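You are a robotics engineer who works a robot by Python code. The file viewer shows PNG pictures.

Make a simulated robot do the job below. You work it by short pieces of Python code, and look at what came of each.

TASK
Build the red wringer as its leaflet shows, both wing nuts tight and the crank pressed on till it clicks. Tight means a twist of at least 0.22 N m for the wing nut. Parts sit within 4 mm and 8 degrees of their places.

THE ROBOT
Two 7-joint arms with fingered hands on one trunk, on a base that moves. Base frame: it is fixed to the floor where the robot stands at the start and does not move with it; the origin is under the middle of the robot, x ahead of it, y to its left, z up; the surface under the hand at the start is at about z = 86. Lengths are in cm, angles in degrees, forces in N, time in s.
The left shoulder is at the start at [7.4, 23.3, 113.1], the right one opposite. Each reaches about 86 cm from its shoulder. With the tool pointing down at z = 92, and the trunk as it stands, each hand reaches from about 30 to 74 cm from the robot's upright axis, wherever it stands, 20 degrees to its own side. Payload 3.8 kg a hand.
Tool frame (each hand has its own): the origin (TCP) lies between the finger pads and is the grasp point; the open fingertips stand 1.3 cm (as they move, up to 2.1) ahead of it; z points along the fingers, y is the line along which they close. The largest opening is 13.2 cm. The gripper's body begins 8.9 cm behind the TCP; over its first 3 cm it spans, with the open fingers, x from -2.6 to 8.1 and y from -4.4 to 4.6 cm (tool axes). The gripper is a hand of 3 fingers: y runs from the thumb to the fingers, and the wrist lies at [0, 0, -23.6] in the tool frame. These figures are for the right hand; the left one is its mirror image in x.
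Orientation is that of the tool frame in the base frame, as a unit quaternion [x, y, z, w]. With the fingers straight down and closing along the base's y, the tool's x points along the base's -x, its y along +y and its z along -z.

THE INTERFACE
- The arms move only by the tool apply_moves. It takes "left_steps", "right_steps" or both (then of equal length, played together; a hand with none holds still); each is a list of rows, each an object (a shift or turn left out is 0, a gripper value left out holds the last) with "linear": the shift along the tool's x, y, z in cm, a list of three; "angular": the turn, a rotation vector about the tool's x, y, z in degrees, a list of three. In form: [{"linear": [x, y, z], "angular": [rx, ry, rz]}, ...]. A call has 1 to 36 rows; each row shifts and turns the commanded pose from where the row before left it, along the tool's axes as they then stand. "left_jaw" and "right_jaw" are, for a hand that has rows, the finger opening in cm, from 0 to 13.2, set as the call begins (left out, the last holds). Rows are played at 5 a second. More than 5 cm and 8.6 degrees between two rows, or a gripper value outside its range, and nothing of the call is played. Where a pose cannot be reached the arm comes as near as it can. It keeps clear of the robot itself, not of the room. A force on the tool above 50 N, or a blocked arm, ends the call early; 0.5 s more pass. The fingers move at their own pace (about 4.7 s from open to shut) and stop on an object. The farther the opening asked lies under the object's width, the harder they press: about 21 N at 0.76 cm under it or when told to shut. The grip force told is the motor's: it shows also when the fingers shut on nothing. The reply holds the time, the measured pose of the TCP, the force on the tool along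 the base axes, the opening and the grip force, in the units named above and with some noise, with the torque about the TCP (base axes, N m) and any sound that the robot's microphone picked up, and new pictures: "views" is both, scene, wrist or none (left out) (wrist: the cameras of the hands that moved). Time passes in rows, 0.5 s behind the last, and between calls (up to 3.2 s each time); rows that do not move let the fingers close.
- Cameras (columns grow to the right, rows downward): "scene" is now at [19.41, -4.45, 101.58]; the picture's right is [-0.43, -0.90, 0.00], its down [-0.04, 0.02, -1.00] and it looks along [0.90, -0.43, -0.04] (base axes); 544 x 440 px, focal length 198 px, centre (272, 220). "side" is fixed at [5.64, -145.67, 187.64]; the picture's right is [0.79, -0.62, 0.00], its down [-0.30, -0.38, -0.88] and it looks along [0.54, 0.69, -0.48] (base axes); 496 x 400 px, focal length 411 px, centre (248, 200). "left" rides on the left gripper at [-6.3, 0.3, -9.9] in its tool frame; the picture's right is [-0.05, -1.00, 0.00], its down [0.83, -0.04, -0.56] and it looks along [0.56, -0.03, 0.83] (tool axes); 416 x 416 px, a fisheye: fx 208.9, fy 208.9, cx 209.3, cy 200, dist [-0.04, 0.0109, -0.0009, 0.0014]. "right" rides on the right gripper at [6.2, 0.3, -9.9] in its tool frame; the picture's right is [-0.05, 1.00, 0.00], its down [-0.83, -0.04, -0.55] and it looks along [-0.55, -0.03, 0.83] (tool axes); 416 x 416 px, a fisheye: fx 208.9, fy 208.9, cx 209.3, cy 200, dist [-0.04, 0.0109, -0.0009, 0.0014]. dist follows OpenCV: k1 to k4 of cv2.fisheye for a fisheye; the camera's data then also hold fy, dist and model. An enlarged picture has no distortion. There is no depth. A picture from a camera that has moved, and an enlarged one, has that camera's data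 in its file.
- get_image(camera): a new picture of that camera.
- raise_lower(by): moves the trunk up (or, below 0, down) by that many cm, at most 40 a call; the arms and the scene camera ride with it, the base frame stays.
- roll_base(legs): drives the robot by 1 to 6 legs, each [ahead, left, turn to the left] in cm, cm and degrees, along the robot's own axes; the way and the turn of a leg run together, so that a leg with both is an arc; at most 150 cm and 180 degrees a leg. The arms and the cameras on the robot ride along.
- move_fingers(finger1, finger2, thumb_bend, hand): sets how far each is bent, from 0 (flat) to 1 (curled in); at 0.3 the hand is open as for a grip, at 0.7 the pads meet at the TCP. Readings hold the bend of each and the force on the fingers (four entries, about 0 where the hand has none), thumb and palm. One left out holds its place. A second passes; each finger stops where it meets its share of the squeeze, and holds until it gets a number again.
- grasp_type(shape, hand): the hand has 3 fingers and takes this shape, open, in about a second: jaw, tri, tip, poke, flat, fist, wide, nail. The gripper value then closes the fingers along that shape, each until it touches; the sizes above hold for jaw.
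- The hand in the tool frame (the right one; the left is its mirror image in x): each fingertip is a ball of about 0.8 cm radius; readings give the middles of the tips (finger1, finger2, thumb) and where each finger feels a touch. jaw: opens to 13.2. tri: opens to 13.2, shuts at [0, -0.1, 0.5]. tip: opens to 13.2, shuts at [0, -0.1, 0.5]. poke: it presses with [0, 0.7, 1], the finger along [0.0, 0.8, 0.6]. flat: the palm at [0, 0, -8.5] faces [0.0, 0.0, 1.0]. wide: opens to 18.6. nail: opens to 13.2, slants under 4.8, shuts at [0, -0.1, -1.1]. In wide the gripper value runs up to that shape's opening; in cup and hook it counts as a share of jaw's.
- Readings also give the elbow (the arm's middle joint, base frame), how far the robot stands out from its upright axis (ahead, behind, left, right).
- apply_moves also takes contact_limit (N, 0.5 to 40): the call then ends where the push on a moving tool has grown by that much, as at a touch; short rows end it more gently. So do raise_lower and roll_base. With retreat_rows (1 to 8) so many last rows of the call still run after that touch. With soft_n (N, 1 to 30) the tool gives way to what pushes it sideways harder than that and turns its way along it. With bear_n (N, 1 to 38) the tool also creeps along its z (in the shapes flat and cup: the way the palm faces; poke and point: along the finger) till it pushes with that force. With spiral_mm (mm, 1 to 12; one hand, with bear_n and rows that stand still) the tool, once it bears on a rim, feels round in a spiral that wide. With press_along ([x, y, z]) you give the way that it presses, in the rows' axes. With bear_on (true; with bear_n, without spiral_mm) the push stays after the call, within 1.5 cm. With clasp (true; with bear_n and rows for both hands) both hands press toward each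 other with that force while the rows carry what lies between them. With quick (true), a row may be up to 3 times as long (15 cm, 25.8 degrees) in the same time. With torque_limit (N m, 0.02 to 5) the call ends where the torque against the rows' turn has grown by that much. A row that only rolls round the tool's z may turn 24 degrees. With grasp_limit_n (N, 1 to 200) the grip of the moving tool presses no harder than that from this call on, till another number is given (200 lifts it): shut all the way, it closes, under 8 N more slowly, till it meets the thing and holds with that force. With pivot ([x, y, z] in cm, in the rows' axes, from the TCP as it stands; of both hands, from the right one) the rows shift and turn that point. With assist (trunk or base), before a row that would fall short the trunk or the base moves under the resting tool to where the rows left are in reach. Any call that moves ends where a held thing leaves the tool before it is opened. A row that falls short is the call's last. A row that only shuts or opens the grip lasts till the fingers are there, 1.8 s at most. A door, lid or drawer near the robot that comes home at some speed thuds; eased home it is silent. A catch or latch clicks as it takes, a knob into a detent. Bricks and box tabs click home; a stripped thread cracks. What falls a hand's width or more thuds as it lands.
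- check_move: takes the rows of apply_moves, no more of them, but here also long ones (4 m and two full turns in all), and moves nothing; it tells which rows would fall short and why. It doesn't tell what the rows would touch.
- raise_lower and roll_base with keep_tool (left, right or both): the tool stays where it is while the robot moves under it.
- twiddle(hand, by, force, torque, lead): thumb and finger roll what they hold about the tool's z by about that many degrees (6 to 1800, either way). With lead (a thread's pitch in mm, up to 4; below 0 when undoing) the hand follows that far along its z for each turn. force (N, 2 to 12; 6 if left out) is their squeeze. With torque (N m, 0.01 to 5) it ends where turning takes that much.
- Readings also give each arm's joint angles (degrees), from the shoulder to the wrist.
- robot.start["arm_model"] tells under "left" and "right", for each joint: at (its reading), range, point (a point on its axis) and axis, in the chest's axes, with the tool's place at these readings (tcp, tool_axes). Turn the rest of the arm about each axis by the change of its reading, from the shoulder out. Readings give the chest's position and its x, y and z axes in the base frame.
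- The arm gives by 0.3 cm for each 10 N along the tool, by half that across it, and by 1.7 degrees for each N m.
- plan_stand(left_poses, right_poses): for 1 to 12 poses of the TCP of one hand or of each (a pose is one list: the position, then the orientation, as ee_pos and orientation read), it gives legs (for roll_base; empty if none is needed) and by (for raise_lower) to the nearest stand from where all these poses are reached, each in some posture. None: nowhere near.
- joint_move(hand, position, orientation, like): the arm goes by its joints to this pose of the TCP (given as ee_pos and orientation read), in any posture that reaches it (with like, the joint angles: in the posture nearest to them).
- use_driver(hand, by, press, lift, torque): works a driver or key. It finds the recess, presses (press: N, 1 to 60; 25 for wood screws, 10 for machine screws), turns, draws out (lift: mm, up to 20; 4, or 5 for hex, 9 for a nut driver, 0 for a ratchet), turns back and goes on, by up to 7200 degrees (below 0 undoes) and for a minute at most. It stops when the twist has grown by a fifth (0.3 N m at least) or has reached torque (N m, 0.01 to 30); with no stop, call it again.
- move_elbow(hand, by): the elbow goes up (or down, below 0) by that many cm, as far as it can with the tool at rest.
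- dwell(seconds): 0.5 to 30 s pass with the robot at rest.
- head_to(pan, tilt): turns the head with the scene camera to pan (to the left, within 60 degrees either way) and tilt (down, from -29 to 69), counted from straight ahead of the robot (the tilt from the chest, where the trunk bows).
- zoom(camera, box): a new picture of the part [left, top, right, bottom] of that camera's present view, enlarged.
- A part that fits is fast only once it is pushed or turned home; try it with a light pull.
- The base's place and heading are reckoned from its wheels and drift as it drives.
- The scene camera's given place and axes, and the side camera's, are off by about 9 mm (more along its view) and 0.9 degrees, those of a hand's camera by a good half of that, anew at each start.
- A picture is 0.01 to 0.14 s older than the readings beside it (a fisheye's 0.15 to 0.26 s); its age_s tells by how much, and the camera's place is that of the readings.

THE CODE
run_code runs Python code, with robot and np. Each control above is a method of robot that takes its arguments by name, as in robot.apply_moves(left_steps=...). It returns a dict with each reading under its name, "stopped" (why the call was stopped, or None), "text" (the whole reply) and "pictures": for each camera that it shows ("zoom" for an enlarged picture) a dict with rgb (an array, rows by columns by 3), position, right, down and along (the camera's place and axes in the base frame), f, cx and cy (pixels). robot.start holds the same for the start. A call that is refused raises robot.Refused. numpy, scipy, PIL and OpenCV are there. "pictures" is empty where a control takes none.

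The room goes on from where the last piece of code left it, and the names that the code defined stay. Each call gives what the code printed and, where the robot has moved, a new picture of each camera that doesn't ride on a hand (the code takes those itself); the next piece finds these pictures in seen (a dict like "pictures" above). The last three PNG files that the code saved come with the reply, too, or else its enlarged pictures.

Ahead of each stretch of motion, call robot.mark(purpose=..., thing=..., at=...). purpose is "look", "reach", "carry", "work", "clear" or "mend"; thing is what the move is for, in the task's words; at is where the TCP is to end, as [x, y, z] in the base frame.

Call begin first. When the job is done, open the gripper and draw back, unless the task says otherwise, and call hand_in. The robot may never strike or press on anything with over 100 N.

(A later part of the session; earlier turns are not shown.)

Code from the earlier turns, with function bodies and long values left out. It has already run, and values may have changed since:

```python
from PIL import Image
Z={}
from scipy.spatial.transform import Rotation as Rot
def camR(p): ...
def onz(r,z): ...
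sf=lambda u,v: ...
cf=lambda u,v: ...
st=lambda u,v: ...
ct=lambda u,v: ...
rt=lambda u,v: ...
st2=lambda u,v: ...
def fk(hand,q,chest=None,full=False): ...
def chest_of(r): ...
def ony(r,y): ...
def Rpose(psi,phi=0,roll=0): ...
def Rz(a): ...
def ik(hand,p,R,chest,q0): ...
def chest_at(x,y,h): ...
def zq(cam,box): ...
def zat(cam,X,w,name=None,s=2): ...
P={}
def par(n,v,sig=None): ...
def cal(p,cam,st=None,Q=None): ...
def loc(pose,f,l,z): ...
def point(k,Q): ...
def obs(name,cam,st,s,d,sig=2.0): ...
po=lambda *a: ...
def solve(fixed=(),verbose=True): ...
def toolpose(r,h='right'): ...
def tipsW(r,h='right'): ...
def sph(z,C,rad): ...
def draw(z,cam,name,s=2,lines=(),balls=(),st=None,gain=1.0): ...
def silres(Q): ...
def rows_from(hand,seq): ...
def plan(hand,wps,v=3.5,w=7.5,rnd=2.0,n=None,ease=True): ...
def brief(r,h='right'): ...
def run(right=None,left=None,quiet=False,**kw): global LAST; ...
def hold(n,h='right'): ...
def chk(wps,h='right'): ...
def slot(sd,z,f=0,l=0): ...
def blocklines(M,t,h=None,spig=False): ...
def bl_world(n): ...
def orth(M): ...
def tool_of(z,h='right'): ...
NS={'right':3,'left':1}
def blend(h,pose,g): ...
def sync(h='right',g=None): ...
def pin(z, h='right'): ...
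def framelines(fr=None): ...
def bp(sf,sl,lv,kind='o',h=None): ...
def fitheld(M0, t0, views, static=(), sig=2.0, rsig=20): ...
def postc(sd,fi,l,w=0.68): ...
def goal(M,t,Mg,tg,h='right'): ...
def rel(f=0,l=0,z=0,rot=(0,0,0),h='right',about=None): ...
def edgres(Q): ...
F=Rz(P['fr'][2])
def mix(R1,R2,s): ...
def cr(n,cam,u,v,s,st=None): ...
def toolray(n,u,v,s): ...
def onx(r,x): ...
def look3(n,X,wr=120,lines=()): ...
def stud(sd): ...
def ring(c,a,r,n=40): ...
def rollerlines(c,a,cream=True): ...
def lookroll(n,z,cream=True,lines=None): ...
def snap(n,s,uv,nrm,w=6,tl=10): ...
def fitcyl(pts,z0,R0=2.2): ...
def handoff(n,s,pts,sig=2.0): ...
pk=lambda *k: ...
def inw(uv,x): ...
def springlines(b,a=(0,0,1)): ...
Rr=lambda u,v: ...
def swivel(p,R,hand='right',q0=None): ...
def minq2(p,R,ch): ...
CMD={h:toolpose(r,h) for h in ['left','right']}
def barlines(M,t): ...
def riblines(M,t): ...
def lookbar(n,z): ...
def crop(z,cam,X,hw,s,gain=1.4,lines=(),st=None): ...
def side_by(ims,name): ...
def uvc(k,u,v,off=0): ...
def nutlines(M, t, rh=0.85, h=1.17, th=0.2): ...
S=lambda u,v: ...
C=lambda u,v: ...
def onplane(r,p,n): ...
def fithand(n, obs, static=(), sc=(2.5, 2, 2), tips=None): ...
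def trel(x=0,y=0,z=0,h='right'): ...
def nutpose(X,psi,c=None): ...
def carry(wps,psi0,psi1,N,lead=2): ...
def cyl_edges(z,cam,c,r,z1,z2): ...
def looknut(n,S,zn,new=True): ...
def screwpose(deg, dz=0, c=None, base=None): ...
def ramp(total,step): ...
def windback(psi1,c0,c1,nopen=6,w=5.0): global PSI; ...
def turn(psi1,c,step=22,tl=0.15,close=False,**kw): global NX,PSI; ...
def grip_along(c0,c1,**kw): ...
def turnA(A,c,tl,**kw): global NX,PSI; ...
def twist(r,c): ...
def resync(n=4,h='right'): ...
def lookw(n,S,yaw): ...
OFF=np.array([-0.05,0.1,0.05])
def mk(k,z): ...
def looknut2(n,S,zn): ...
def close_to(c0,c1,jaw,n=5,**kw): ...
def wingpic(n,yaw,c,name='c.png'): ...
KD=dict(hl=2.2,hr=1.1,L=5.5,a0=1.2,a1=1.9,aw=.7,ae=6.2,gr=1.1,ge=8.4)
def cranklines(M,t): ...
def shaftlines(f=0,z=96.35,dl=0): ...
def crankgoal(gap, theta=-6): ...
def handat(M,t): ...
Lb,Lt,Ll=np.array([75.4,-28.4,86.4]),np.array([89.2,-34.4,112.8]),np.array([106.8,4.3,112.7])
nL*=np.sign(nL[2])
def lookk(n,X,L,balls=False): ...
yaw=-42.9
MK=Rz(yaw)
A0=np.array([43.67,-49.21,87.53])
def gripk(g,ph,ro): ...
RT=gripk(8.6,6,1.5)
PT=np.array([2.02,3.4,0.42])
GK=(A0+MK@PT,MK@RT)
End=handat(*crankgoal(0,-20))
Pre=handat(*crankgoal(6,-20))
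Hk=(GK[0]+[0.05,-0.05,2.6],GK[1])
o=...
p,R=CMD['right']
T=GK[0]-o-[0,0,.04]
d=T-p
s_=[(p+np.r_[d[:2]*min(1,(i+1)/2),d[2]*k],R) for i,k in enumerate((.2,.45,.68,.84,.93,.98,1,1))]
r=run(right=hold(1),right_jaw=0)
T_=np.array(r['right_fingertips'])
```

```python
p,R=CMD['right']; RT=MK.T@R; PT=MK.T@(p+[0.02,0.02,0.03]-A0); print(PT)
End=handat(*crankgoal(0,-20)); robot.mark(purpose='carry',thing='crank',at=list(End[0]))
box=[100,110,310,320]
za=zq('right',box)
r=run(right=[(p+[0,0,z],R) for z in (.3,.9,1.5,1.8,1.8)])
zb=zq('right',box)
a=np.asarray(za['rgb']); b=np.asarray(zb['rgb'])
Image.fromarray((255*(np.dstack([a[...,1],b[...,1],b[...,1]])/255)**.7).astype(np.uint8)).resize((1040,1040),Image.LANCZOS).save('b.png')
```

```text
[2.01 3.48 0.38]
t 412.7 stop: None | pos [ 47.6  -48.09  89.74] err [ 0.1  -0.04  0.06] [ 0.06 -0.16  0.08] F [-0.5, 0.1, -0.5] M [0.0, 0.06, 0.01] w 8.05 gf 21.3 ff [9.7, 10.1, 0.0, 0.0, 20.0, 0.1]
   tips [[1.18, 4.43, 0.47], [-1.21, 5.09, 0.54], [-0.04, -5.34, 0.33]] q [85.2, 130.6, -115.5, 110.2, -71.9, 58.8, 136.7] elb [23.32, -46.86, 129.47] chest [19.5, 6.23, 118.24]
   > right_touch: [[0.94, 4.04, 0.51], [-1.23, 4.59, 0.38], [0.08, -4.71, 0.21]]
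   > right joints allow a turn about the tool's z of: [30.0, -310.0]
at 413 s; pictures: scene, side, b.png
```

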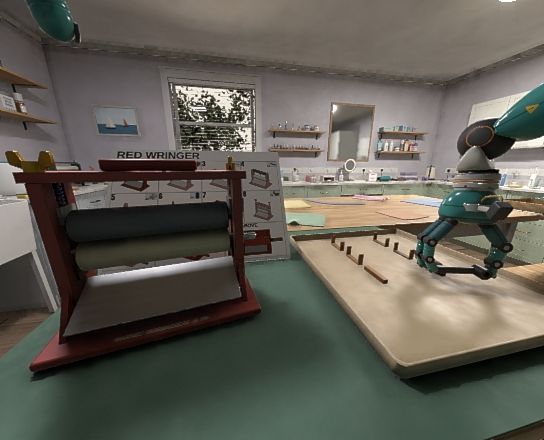

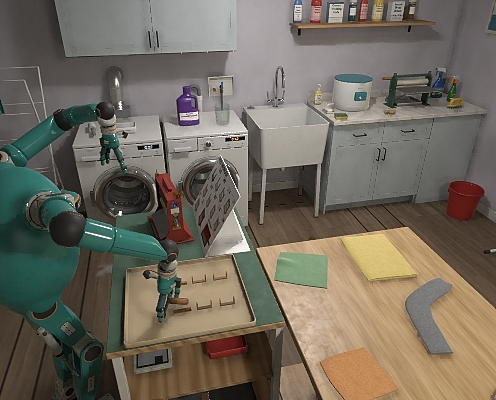

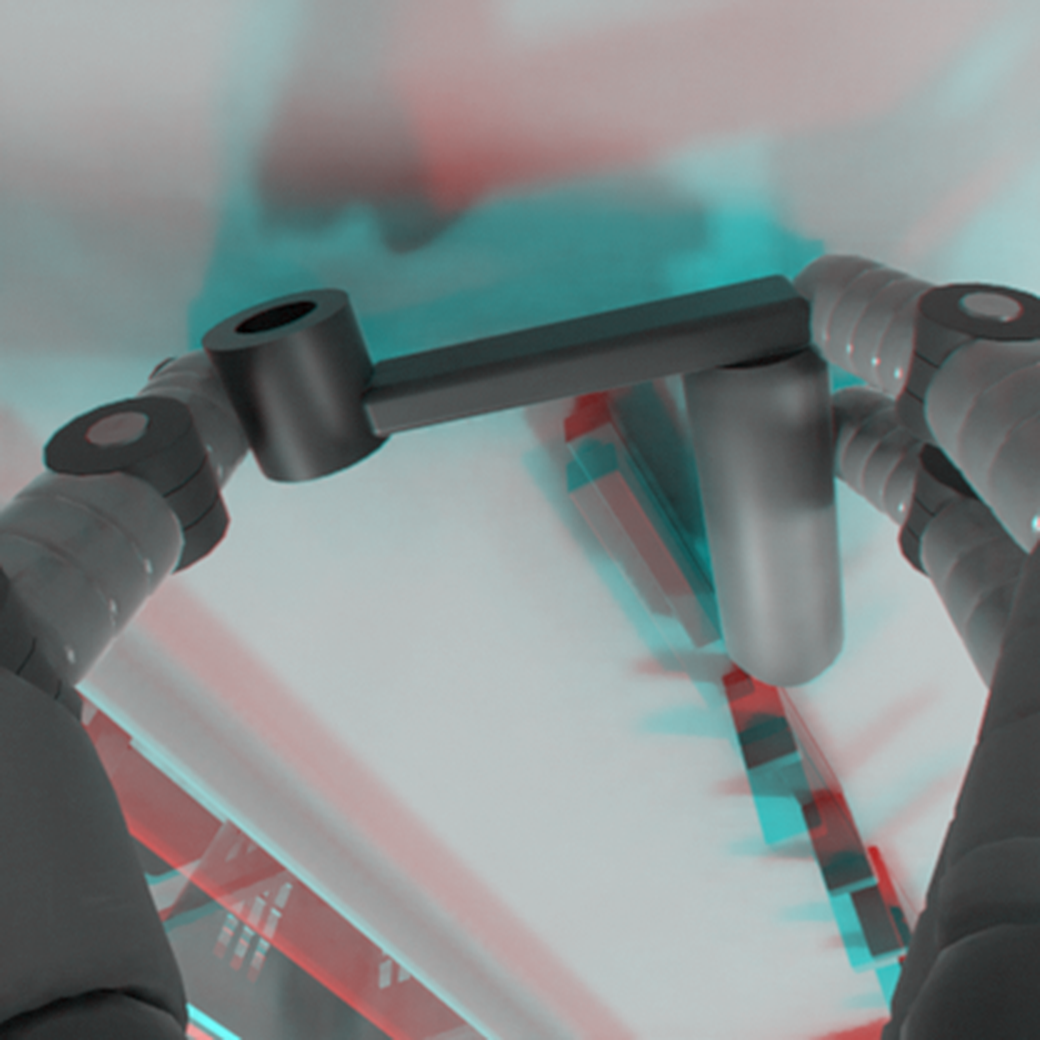

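```python
def handpts():
    Pp=[]
    for x in (5.3,8.1):
        for y in (-.9,1.5):
            for z in (-8.9,-12.8): Pp.append(((x,y,z),0,'cam'))
    for x in (3,4): Pp.append(((x,.3,-10.7),.8,'brk'))
    for t in np.linspace(0,2*np.pi,24,endpoint=False):
        c,s=np.cos(t),np.sin(t)
        for z in (-8.9,-10,-11,-12): Pp.append(((2.8*np.sign(c)*abs(c)**.7,4.6*np.sign(s)*abs(s)**.7,z),0,'palm'))
        for z in (-14,-16,-18): Pp.append(((3.7*c,3.7*s,z),0,'flange'))
    Pp+=[((0,0,-23.6),5,'wrist'),((-4,0,-11),1.5,'cam2')]
    for x,sg in ((1.2,1),(-1.2,1),(0,-1)):
        Pp+=[((x,sg*6.4,-4.3),1.15,'kn'),((x,sg*6.1,-1.7),1.0,'kn2'),((x,sg*5.2,.4),.8,'tip'),((x,sg*4.5,-7),1.1,'prox')]
    return Pp
HP=handpts()
BOX=[((-3.03,-12.22,86),(3.03,12.22,106.7)),((-3.25,-13.02,106.7),(3.25,13.02,107.9)),((-1,-12.9,99.7),(1,12.9,101.8)),((-1.75,-12.6,101),(1.75,12.6,103.8)),((0,-12.4,107.9),(4.2,-10.7,110.2)),((-7.5,-13.2,86),(9.4,13.2,88.6))]
def clear(q,S_,crank=True):
    pts=[(q+S_@np.array(v),rad,n) for v,rad,n in HP]
    if crank: pts+=[(q+S_@RT.T@(np.array(v)-PT),1.1,'crank') for v in ((1.1,0,0),(2,6.7,0),(8,6.7,0))]
    out={}
    for X,rad,n in pts:
        u=F.T@(X-[*P['fr'][:2],0]); d=min(np.linalg.norm(np.maximum(np.maximum(np.array(a)-u,u-np.array(b)),0)) for a,b in BOX)-rad
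        if d<out.get('frame',(99,))[0]: out['frame']=(round(float(d),1),n)
        e1=(Lt-Lb)/np.linalg.norm(Lt-Lb); e2=np.cross(nL,e1); e2*=np.sign(e2[1]); w=X-Lb
        d=np.linalg.norm([w@nL,max(0,w@e1-np.linalg.norm(Lt-Lb)),min(0,w@e2)])-rad
        if d<out.get('leaf',(99,))[0]: out['leaf']=(round(float(d),1),n)
        if X[2]-rad<out.get('z',(999,))[0]: out['z']=(round(float(X[2]-rad),1),n)
    return out
TH=-20
def pre(gap,df=0,dz=0,th=None): q,S_=handat(*crankgoal(gap,TH if th is None else th)); return (q+F@[df,0,dz]-OFF,S_)
OFF=np.array([0.3,-0.1,-0.1])
p,R=CMD['right']
wps=[((51,-45.5,94.5),Rz(35)@R),((56,-39,97),Rz(135)@R),((62,-32,97.5),Rz(235)@R),pre(8.5,-4,.5,-6),pre(5.5,-.4,0,-18),pre(2.85)]
s_=plan('right',wps,v=1.6,w=13,rnd=1.0); print(len(s_))
for i,(q,S_) in enumerate(s_):
    if i%2==0 or i>20: print(i,q,clear(q+OFF,S_))
print('home',clear(*handat(*crankgoal(-.15,TH)),crank=False))
print(robot.check_move(right_steps=rows_from('right',s_))['text'])
```

```text
32
0 [ 47.93 -47.73  90.27] {'frame': (32.2, 'kn2'), 'leaf': (26.7, 'kn2'), 'z': (88.7, 'crank')}
2 [ 49.65 -46.48  92.64] {'frame': (30.5, 'kn2'), 'leaf': (25.1, 'crank'), 'z': (91.1, 'crank')}
4 [ 51.26 -45.12  94.56] {'frame': (29.0, 'kn2'), 'leaf': (22.6, 'crank'), 'z': (93.0, 'crank')}
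6 [ 52.57 -43.46  95.29] {'frame': (26.5, 'crank'), 'leaf': (21.3, 'crank'), 'z': (93.7, 'crank')}
8 [ 53.87 -41.78  95.93] {'frame': (24.3, 'crank'), 'leaf': (21.7, 'crank'), 'z': (94.3, 'crank')}
10 [ 55.16 -40.09  96.58] {'frame': (23.1, 'cam2'), 'leaf': (21.2, 'kn2'), 'z': (95.0, 'crank')}
12 [ 56.55 -38.36  97.03] {'frame': (21.5, 'cam2'), 'leaf': (17.6, 'kn2'), 'z': (95.5, 'crank')}
14 [ 58.09 -36.56  97.17] {'frame': (19.3, 'kn'), 'leaf': (15.5, 'kn2'), 'z': (95.6, 'crank')}
16 [ 59.65 -34.75  97.3 ] {'frame': (15.9, 'kn'), 'leaf': (15.0, 'tip'), 'z': (95.7, 'crank')}
18 [ 61.2  -32.93  97.43] {'frame': (14.0, 'kn'), 'leaf': (15.2, 'crank'), 'z': (95.8, 'crank')}
20 [ 62.86 -30.72  97.42] {'frame': (12.9, 'kn'), 'leaf': (13.9, 'cam'), 'z': (95.8, 'crank')}
21 [ 63.74 -29.4   97.33] {'frame': (11.5, 'cam'), 'leaf': (12.0, 'tip'), 'z': (95.6, 'crank')}
22 [ 64.63 -28.08  97.25] {'frame': (9.2, 'cam'), 'leaf': (10.0, 'tip'), 'z': (95.5, 'crank')}
23 [ 65.51 -26.76  97.16] {'frame': (7.1, 'cam'), 'leaf': (8.5, 'tip'), 'z': (95.4, 'crank')}
24 [ 66.4  -25.45  97.08] {'frame': (5.2, 'cam'), 'leaf': (7.5, 'tip'), 'z': (95.2, 'crank')}
25 [ 67.37 -24.23  96.94] {'frame': (3.6, 'cam'), 'leaf': (7.0, 'kn2'), 'z': (95.0, 'crank')}
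26 [ 68.59 -23.37  96.64] {'frame': (2.5, 'cam'), 'leaf': (5.9, 'kn2'), 'z': (94.5, 'tip')}
27 [ 69.98 -22.71  96.25] {'frame': (1.8, 'cam'), 'leaf': (4.6, 'kn2'), 'z': (93.8, 'tip')}
28 [ 71.26 -21.95  95.89] {'frame': (2.6, 'cam'), 'leaf': (3.5, 'kn2'), 'z': (93.1, 'tip')}
29 [ 72.17 -20.78  95.7 ] {'frame': (3.2, 'cam'), 'leaf': (3.0, 'kn2'), 'z': (92.8, 'tip')}
30 [ 72.62 -19.86  95.65] {'frame': (3.4, 'palm'), 'leaf': (2.9, 'kn2'), 'z': (92.7, 'tip')}
31 [ 72.78 -19.5   95.63] {'frame': (3.1, 'palm'), 'leaf': (2.9, 'kn2'), 'z': (92.6, 'tip')}
home {'frame': (0.2, 'kn'), 'leaf': (3.3, 'kn2'), 'z': (92.6, 'tip')}
every row is in reach
right fingertips at the last pose, as now bent (base frame): [[77.1, -20.1, 93.9], [76.6, -22.5, 93.6], [68.2, -17.3, 97.1]]
at 413 s; pictures: scene, side
```

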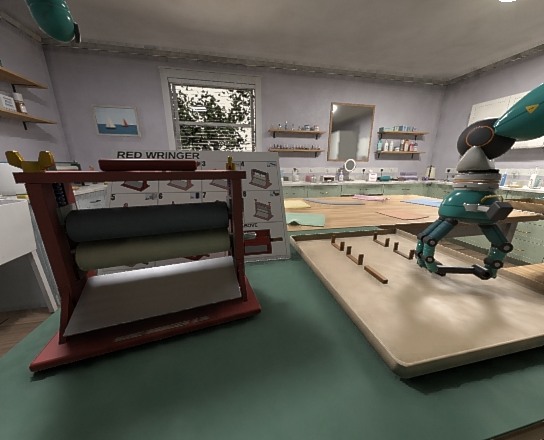

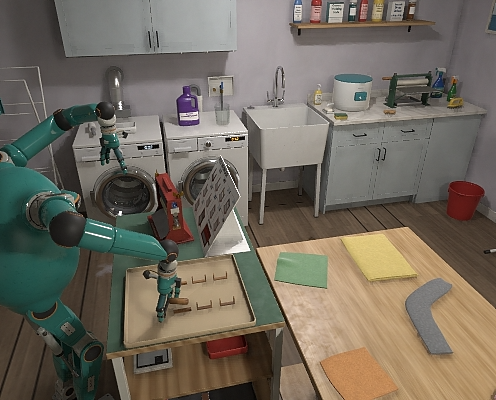

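```python
wps=[((51,-45.5,94.5),Rz(35)@R),((56,-39.5,97),Rz(135)@R),((62,-33,97.5),Rz(235)@R),pre(9.5,-3.6,.5,-9),pre(6,-.3,0,-19),pre(2.9)]
s_=plan('right',wps,v=1.7,w=13.5,rnd=1.0); print(len(s_),min(clear(q+OFF,S_)['frame'] for q,S_ in s_),min(clear(q+OFF,S_)['leaf'] for q,S_ in s_))
r=run(right=s_+[s_[-1]]*3,quick=True); NS['right']=0; sync()
def lookfit(n,gap,f=0,z=96.36,dl=0):
    M,t=crankgoal(gap,TH); X=slot(0,96.36,l=-12.88-max(gap,1.0)+.3)
    SLn=[ring(slot(0,z,f=f,l=l+dl),F[:,1],r_) for l,r_ in ((-12.88,.98),(-14.8,.59),(-15.03,.42))]
    L=cranklines(M,t)+SLn
    Z['r'+n]=pin(zat('right',X,80)); draw(Z['r'+n],'right','a.png',2.5,gain=1.6,lines=L)
    Z['c'+n]=zat('scene',t-F[:,1]*2,91); draw(Z['c'+n],'scene','b.png',2,gain=1.8,lines=L)
    Z['s'+n]=zat('side',t+M@[3,3,0],50); draw(Z['s'+n],'side','c.png',2,gain=1.5,lines=L)
lookfit('101',2.9)
```

```text
31 (2.7, 'cam') (2.8, 'kn2')
t 419.6 stop: None | pos [ 72.68 -19.35  95.56] err [-0.09  0.2  -0.07] [ 0.32 -0.33  0.07] F [0.7, -0.7, -1.0] M [0.01, 0.02, -0.01] w 8.04 gf 21.0 ff [9.9, 10.1, 0.0, 0.0, 19.8, 0.1]
   tips [[1.18, 4.43, 0.47], [-1.21, 5.09, 0.54], [-0.04, -5.34, 0.33]] q [94.1, 73.7, -97.0, 78.4, -56.4, 82.1, -127.6] elb [52.73, -35.97, 125.65] chest [19.5, 6.23, 118.25]
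   > left_mean force: [0.22, -0.05, -0.3]
   > right_mean force: [-0.2, 0.18, -1.09]
   > right_touch: [[0.99, 4.02, 0.54], [-1.15, 4.58, 0.47], [0.03, -4.73, 0.23]]
   > right joints allow a turn about the tool's z of: [310.0, -50.0]
sync [ 72.73 -19.43  95.55] meas-cmd [-0.03  0.11 -0.08] [ 0.33 -0.27 -0.01]
at 420 s; pictures: scene, side, a.png, b.png, c.png
```

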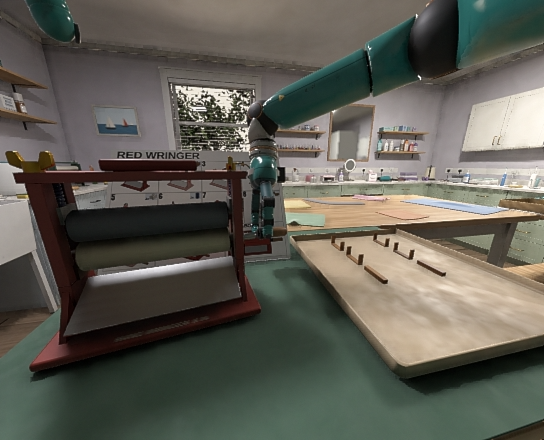

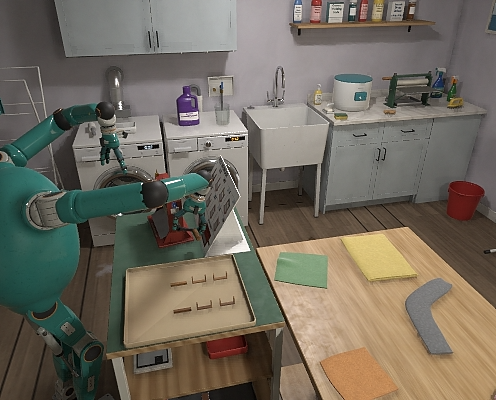

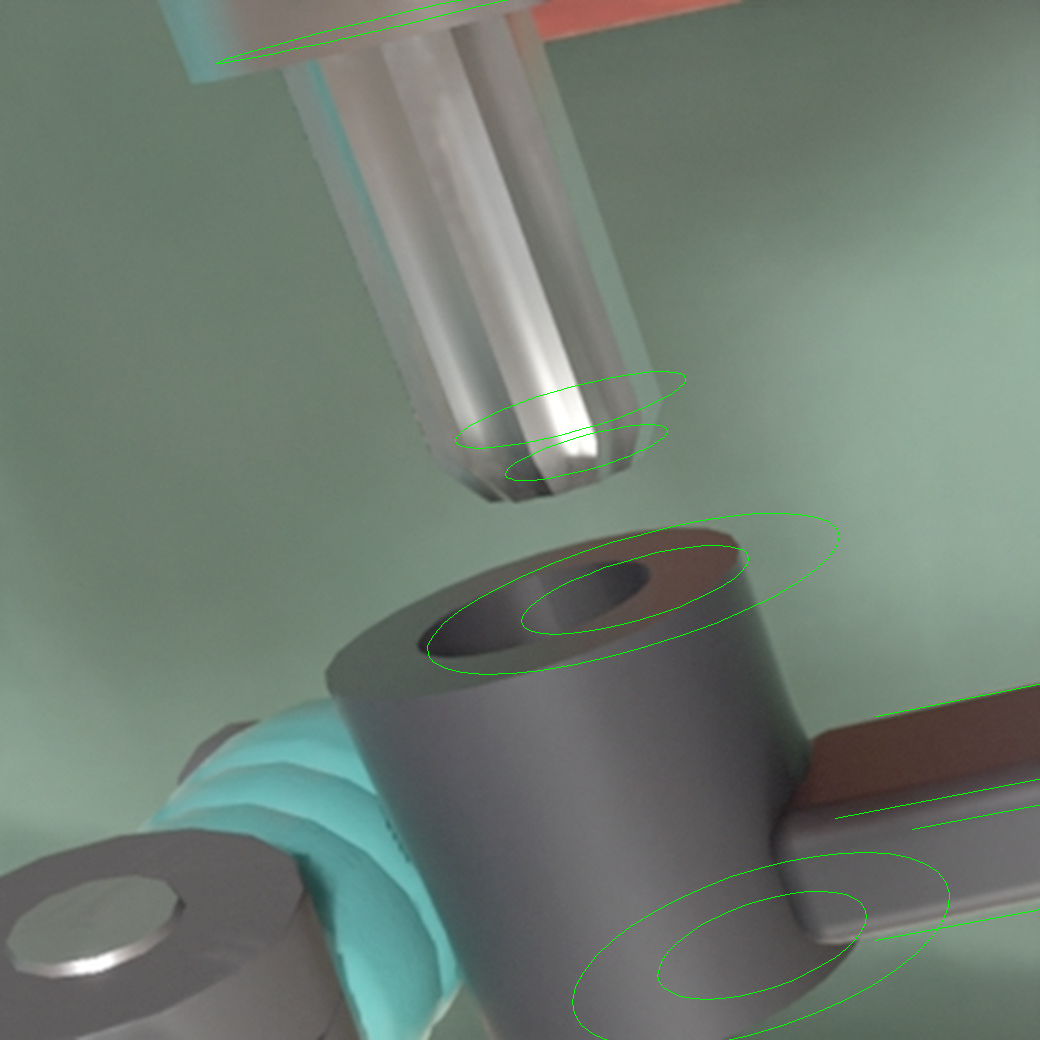

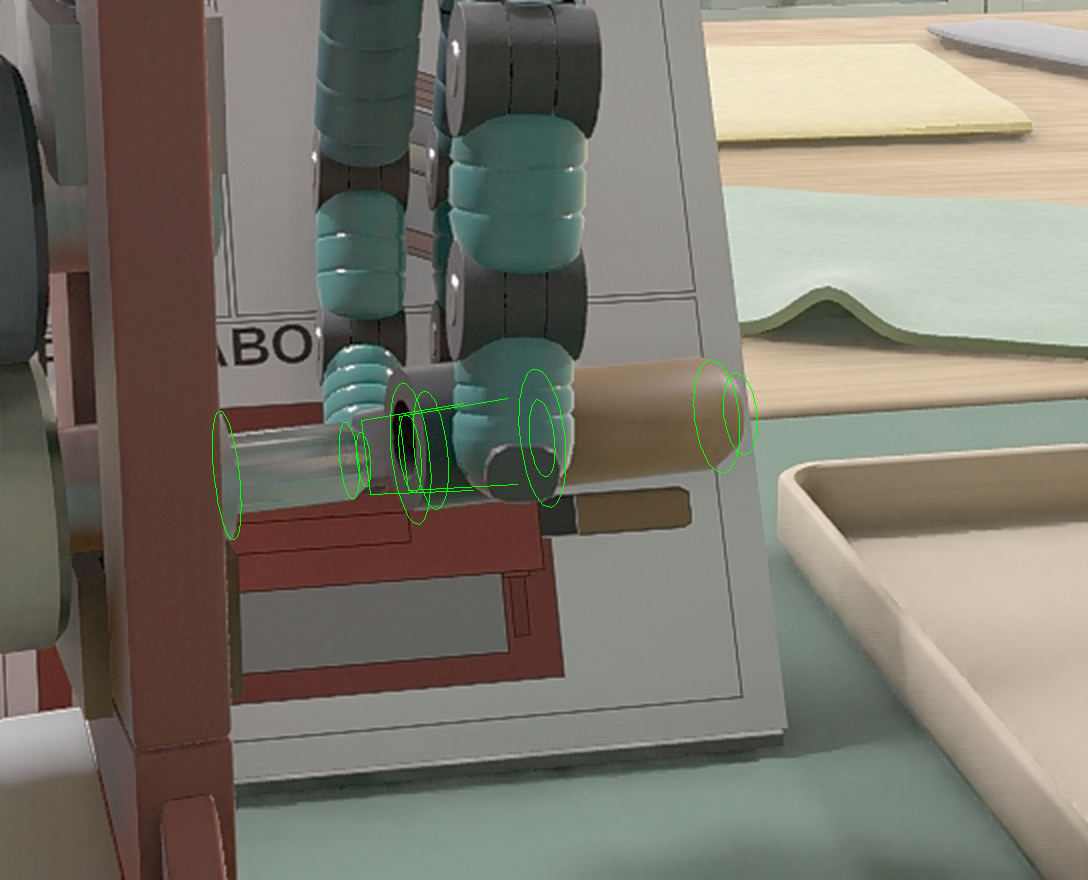

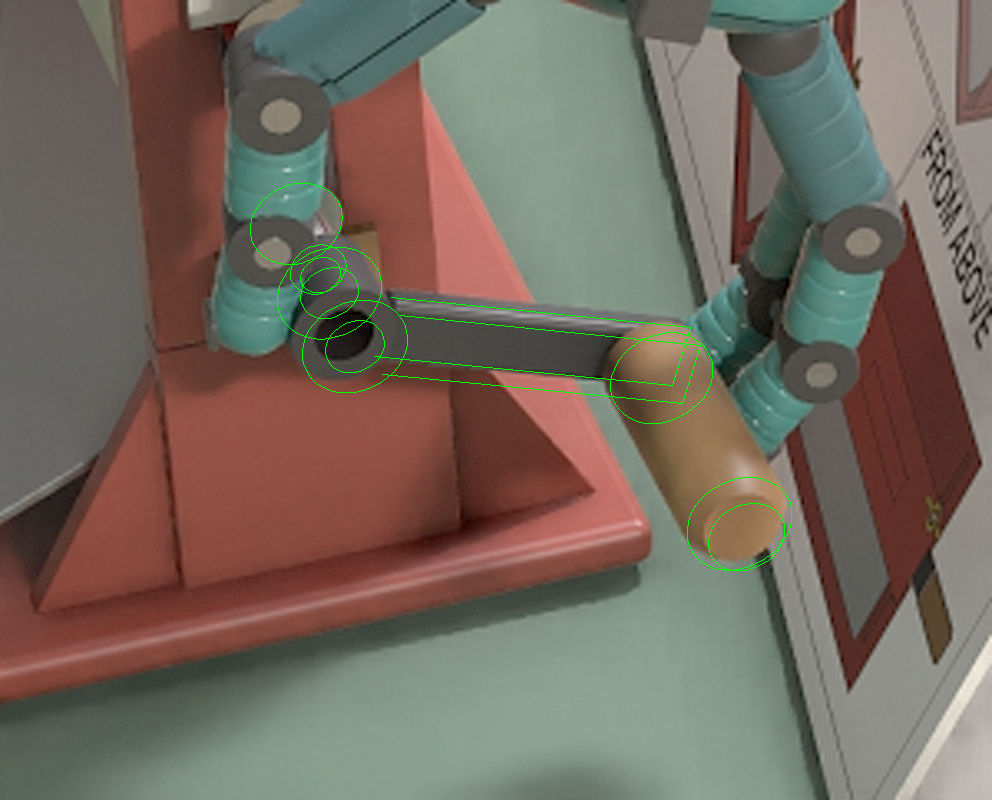

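```python
M0,t0=crankgoal(2.9,TH)
views=[('r101','right',2.5,[(np.zeros(3),(534,609))]),
('c101','scene',2,[(np.zeros(3),(403,439)),(np.array([8.55,6.72,0]),(735,412))]),
('s101','side',2,[(np.array([2.18,0,0]),(343,334)),(np.array([8.55,6.72,0]),(744,528))])]
st=[('r101',2.5,[(slot(0,96.36,l=-14.8),(549,433)),(slot(0,96.36,l=-12.88),(407,36))])]
M1,t1=fitheld(M0,t0,views,st)
L=cranklines(M1,t1)+[ring(slot(0,96.36,l=l),F[:,1],r_) for l,r_ in ((-12.88,.98),(-14.8,.59),(-15.03,.42))]
a,_=crop(Z['c101'],'scene',t1-F[:,1]*1.5,145,4,gain=1.9,lines=L); a.crop((0,300,1160,850)).save('a.png')
Z['r101w']=pin(zq('right',[100,70,330,300]))
pc,Rc=CMD['right']; Mh=Rc@RT.T; th_=pc-Mh@PT
draw(Z['r101w'],'right','b.png',2.5,gain=1.6,lines=L); draw(Z['s101'],'side','c.png',2,gain=1.5,lines=L)
```

```text
r101 rms 0.5 max 0.7 [0.68 0.23]
c101 rms 1.0 max 2.0 [-0.67 -0.33]
s101 rms 4.5 max 9.1 [-4.58 -0.21]
r101 static rms 0.7 [-0.24 -0.23]
offset in frame axes [-0.2   0.17  0.34] rot [ 1.84 -0.63 -0.03] hand off [ 0.11  0.05 -0.12] [ 0.06 -0.03  0.07]
at 420 s; pictures: a.png, b.png, c.png
```

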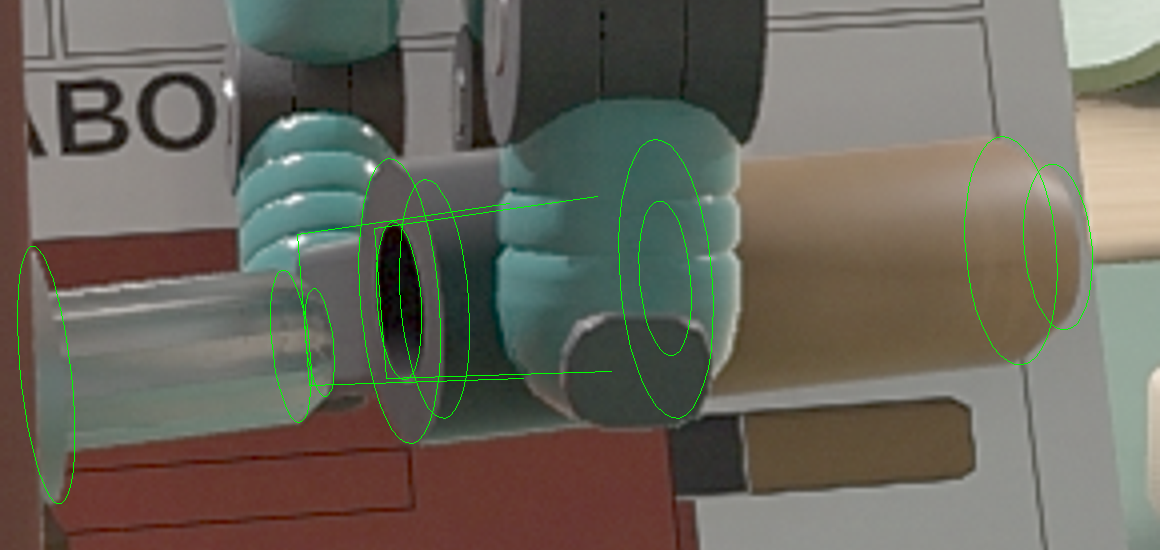

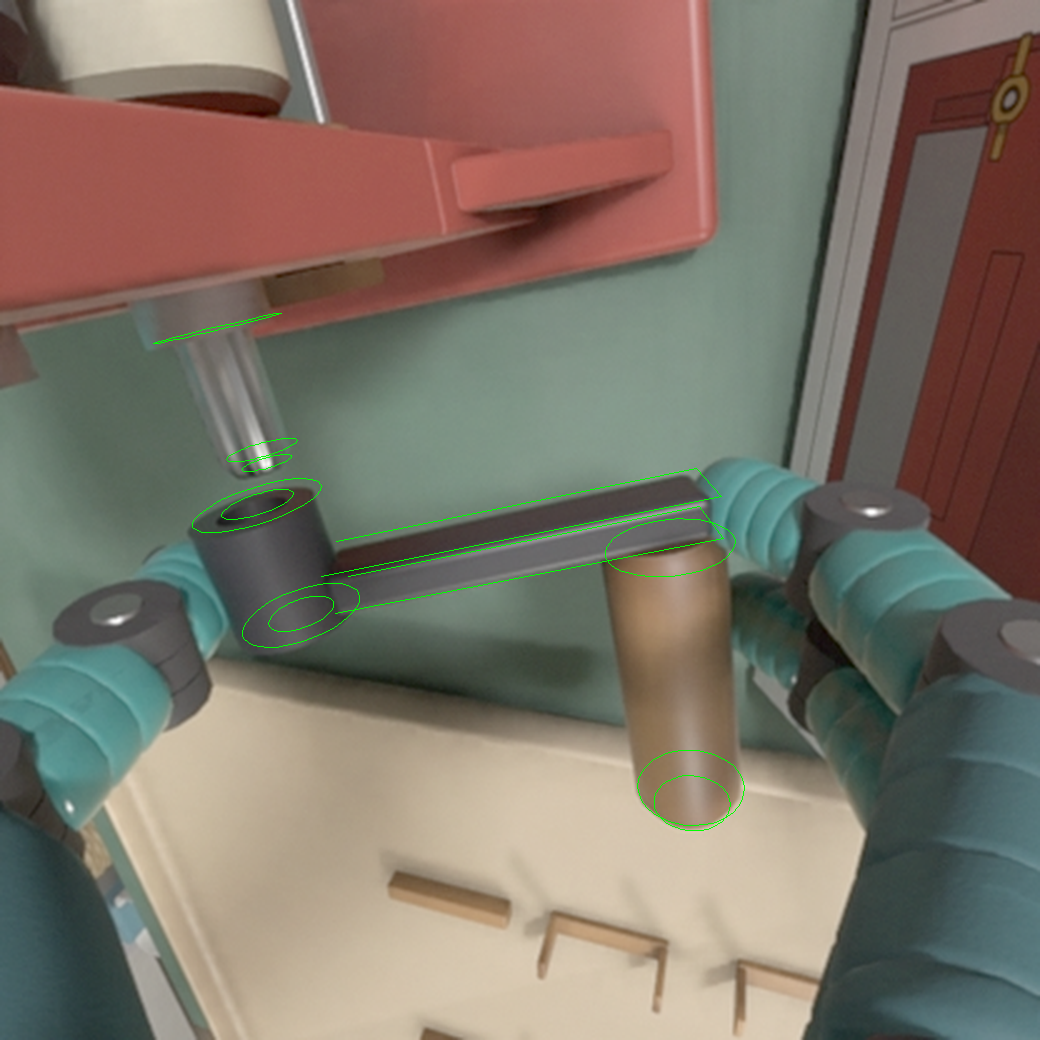

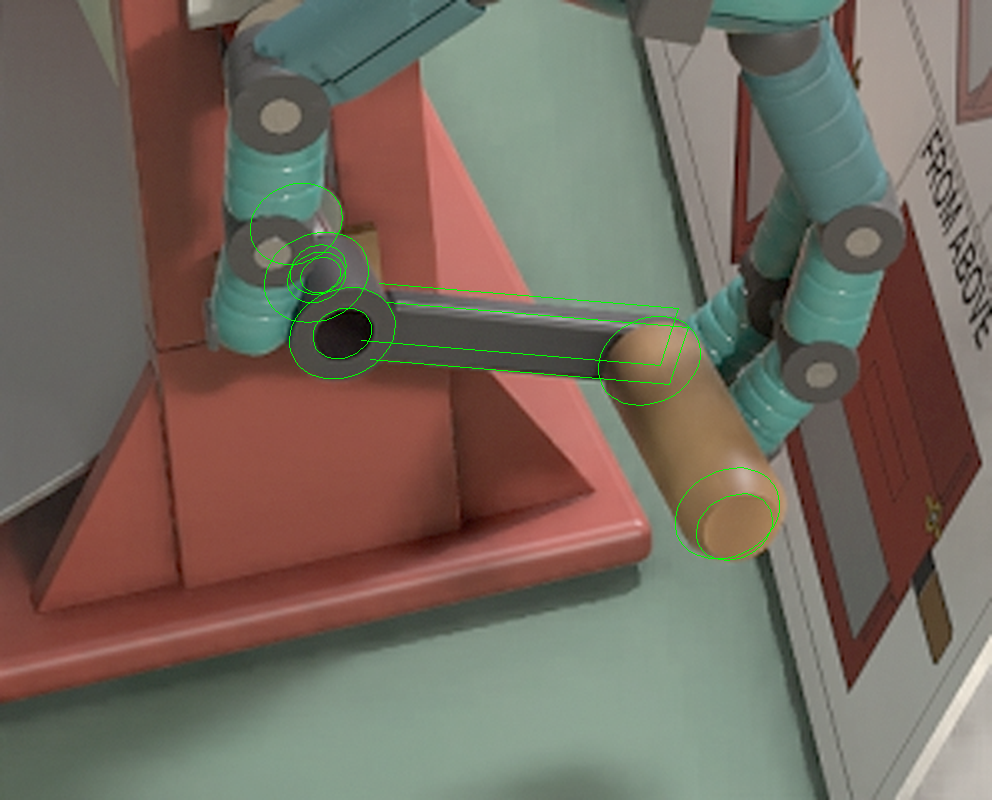

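```python
g_=rel(0.2,0.3,-0.34,rot=(-1.1,0,-0.4),about=t1)
r=run(right=plan('right',[g_],n=2)+[g_]*2); sync()
def lookhub(n,gap,dl=0,w=80):
    M,t=crankgoal(gap-dl,TH); X=slot(0,96.36,l=-12.88-max(gap,1.0)+.5)
    SLn=[ring(slot(0,96.36,l=l+dl),F[:,1],r_) for l,r_ in ((-12.88,.98),(-14.8,.59))]
    L=cranklines(M,t)[:4]+SLn
    Z['r'+n]=pin(zat('right',X,w)); draw(Z['r'+n],'right','a.png',2.5,gain=1.6)
    Z['c'+n]=zat('scene',slot(0,97.5,l=-15),91); a,_=crop(Z['c'+n],'scene',slot(0,97.5,l=-14.8),150,3,gain=1.9,lines=L[:2]+SLn); a.save('b.png')
    Z['s'+n]=zat('side',slot(0,96,f=2,l=-15),50); a,_=crop(Z['s'+n],'side',slot(0,96,f=1,l=-15),120,4,gain=1.5,lines=L[2:4]+framelines()); a.save('c.png')
lookhub('102',2.43)
```

```text
t 420.5 stop: None | pos [ 73.06 -19.35  95.38] err [ 0.08 -0.11  0.13] [-0.31 -0.02 -0.04] F [0.3, 0.4, -1.4] M [0.07, 0.01, -0.01] w 8.04 gf 20.8 ff [10.0, 10.0, 0.0, 0.0, 19.8, 0.0]
   tips [[1.18, 4.43, 0.47], [-1.21, 5.09, 0.54], [-0.04, -5.34, 0.33]] q [94.2, 72.4, -97.3, 77.5, -57.0, 82.5, -126.5] elb [53.25, -35.39, 125.53] chest [19.49, 6.22, 118.25]
   > left_mean force: [0.18, 0.39, -0.15]
   > right_mean force: [0.01, 0.0, -0.91]
   > right_touch: [[0.96, 4.01, 0.42], [-1.15, 4.64, 0.4], [0.09, -4.7, 0.19]]
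   > right joints allow a turn about the tool's z of: [310.0, -50.0]
sync [ 73.05 -19.31  95.3 ] meas-cmd [ 0.14 -0.14  0.09] [-0.25  0.05 -0.13]
at 421 s; pictures: scene, side, a.png, b.png, c.png
```

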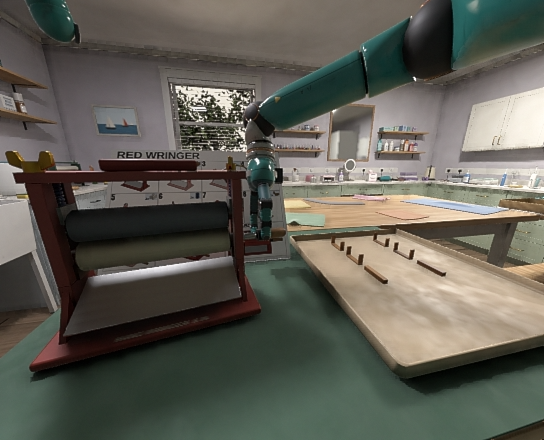

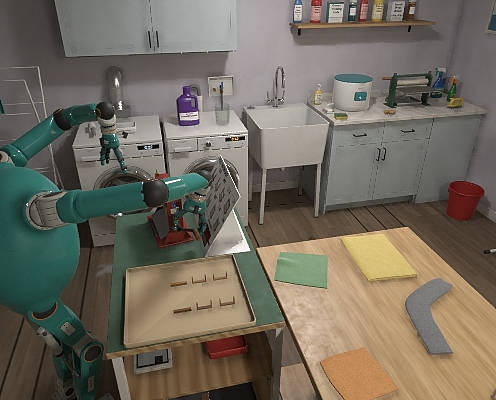

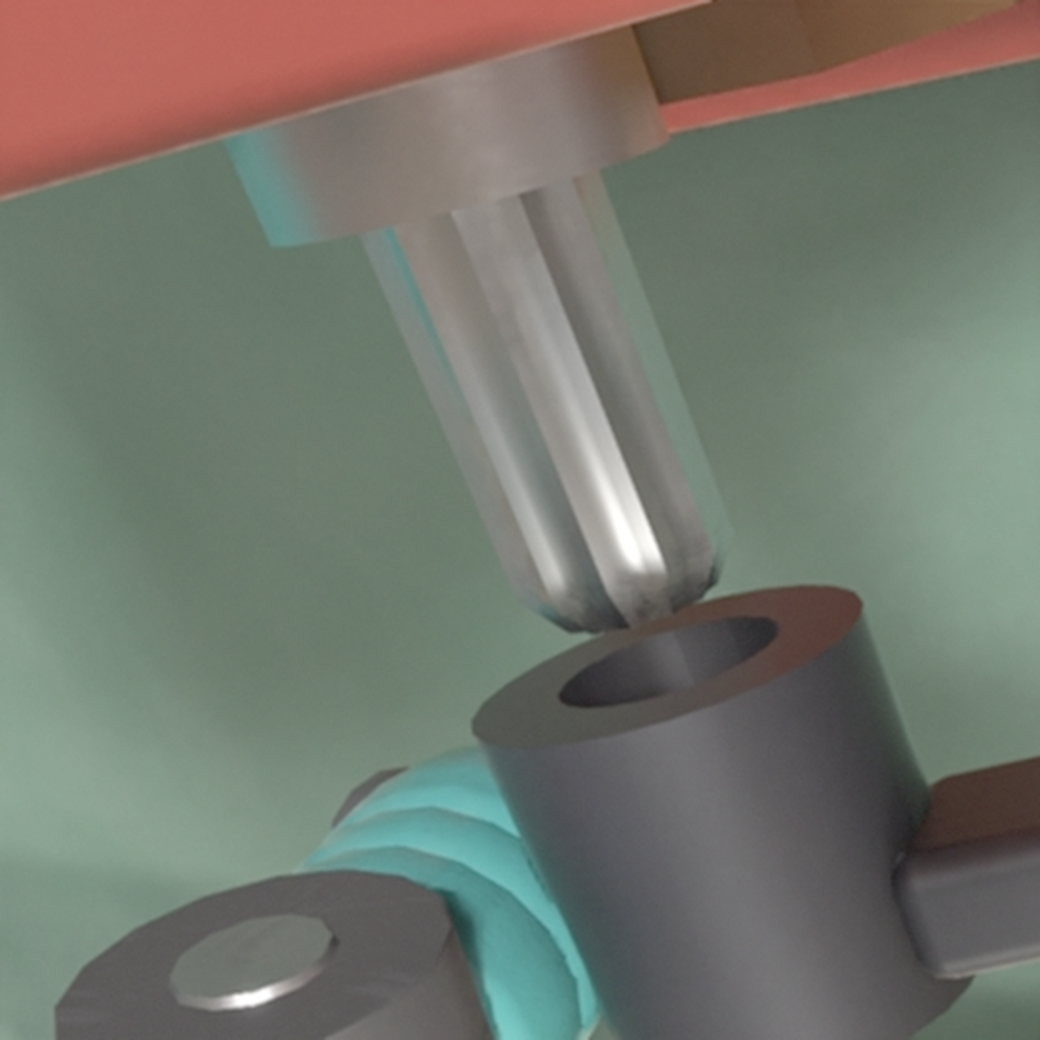

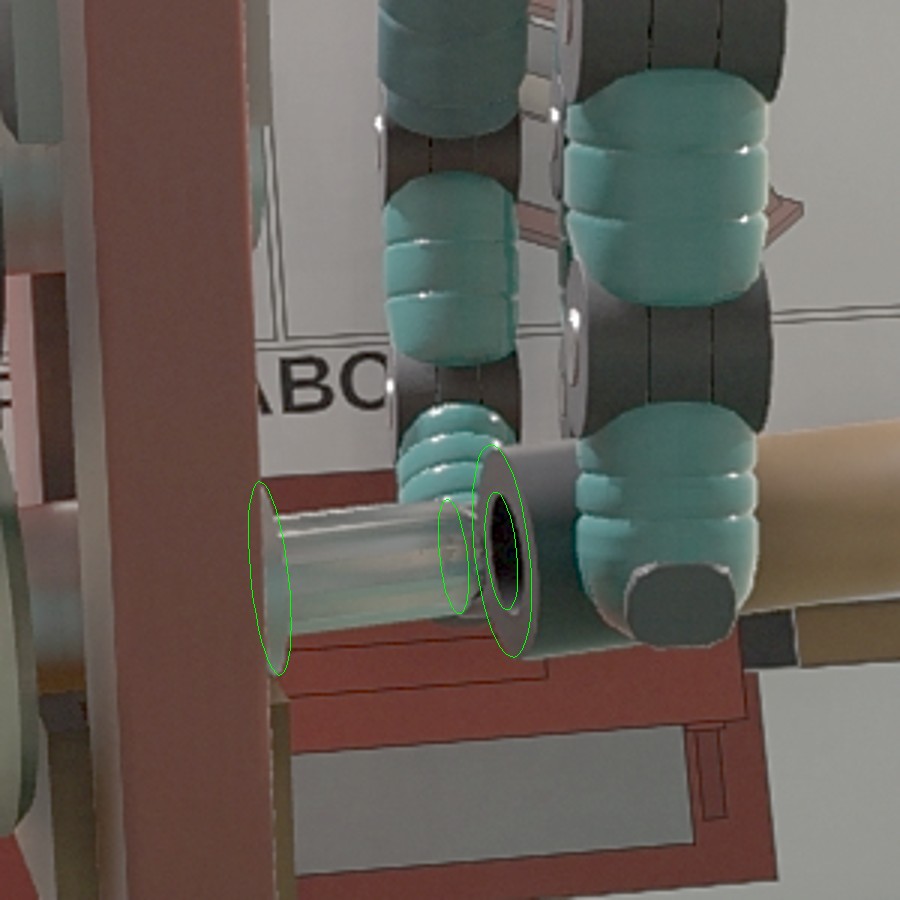

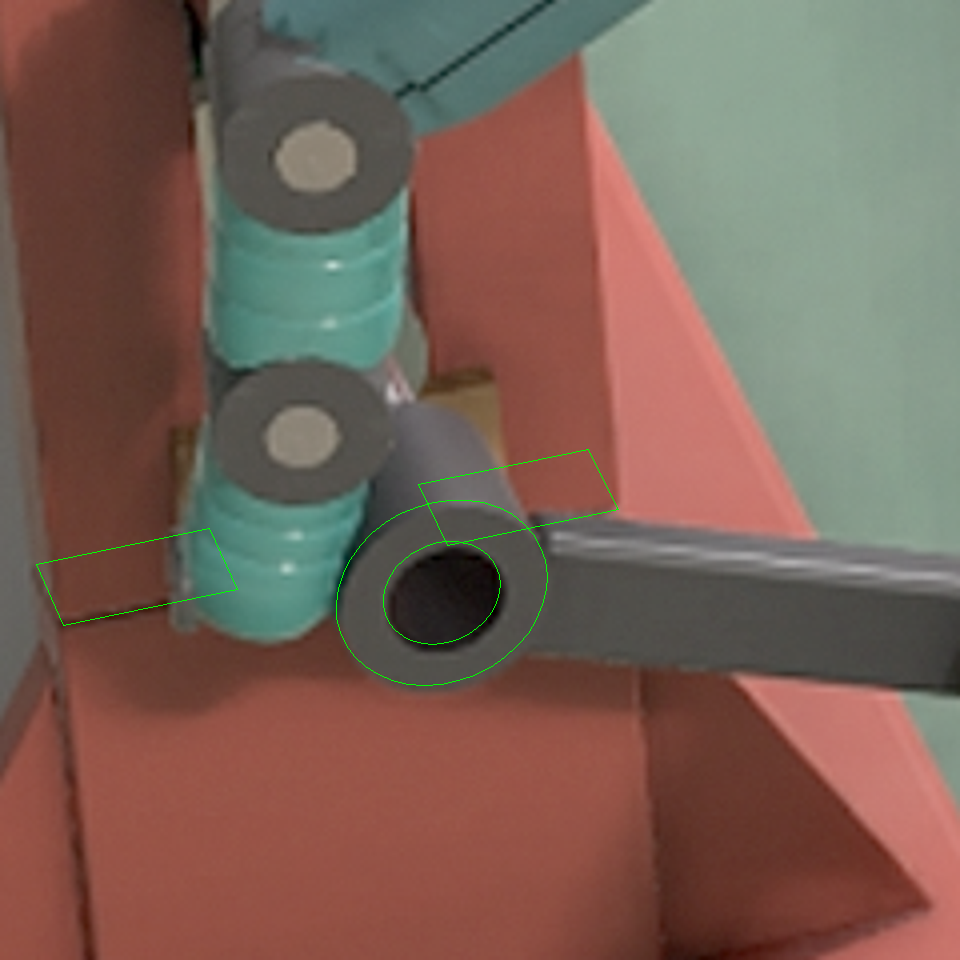

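```python
K0=CMD['right']
def kpose(d): return (K0[0]+F[:,1]*d,K0[1])
robot.mark(purpose='work',thing='crank',at=list(kpose(2.6)[0]))
ds=[.25,.45,.65,.85,1.1,1.35,1.6,1.85,2.05,2.25,2.4,2.55,2.7]
r=run(right=[kpose(d) for d in ds],contact_limit=8)
print('F frame',F.T@r['right_force'],'moved',F.T@(toolpose(r)[0]-K0[0]))
lookhub('103',2.5-(F.T@(toolpose(r)[0]-K0[0]))[1])
```

```text
t 423.5 stop: None | pos [ 73.84 -17.03  95.41] err [ 0.04 -0.31  0.11] [-0.12  0.29 -0.05] F [-1.3, -4.1, 0.6] M [0.04, 0.04, -0.05] w 8.04 gf 20.8 ff [9.8, 10.3, 0.0, 0.1, 20.4, 0.0]
   tips [[1.18, 4.43, 0.47], [-1.21, 5.09, 0.54], [-0.04, -5.34, 0.33]] q [94.5, 68.9, -96.6, 75.7, -56.9, 82.7, -124.5] elb [54.22, -33.89, 125.29] chest [19.48, 6.18, 118.25]
   > right_touch: [[1.01, 4.05, 0.54], [-1.12, 4.57, 0.44], [0.16, -4.74, 0.21]]
   > right joints allow a turn about the tool's z of: [310.0, -50.0]
   > heard: snap
F frame [-0.11 -4.3   0.6 ] moved [0.12 2.41 0.11]
at 423 s; pictures: scene, side, a.png, b.png, c.png
```

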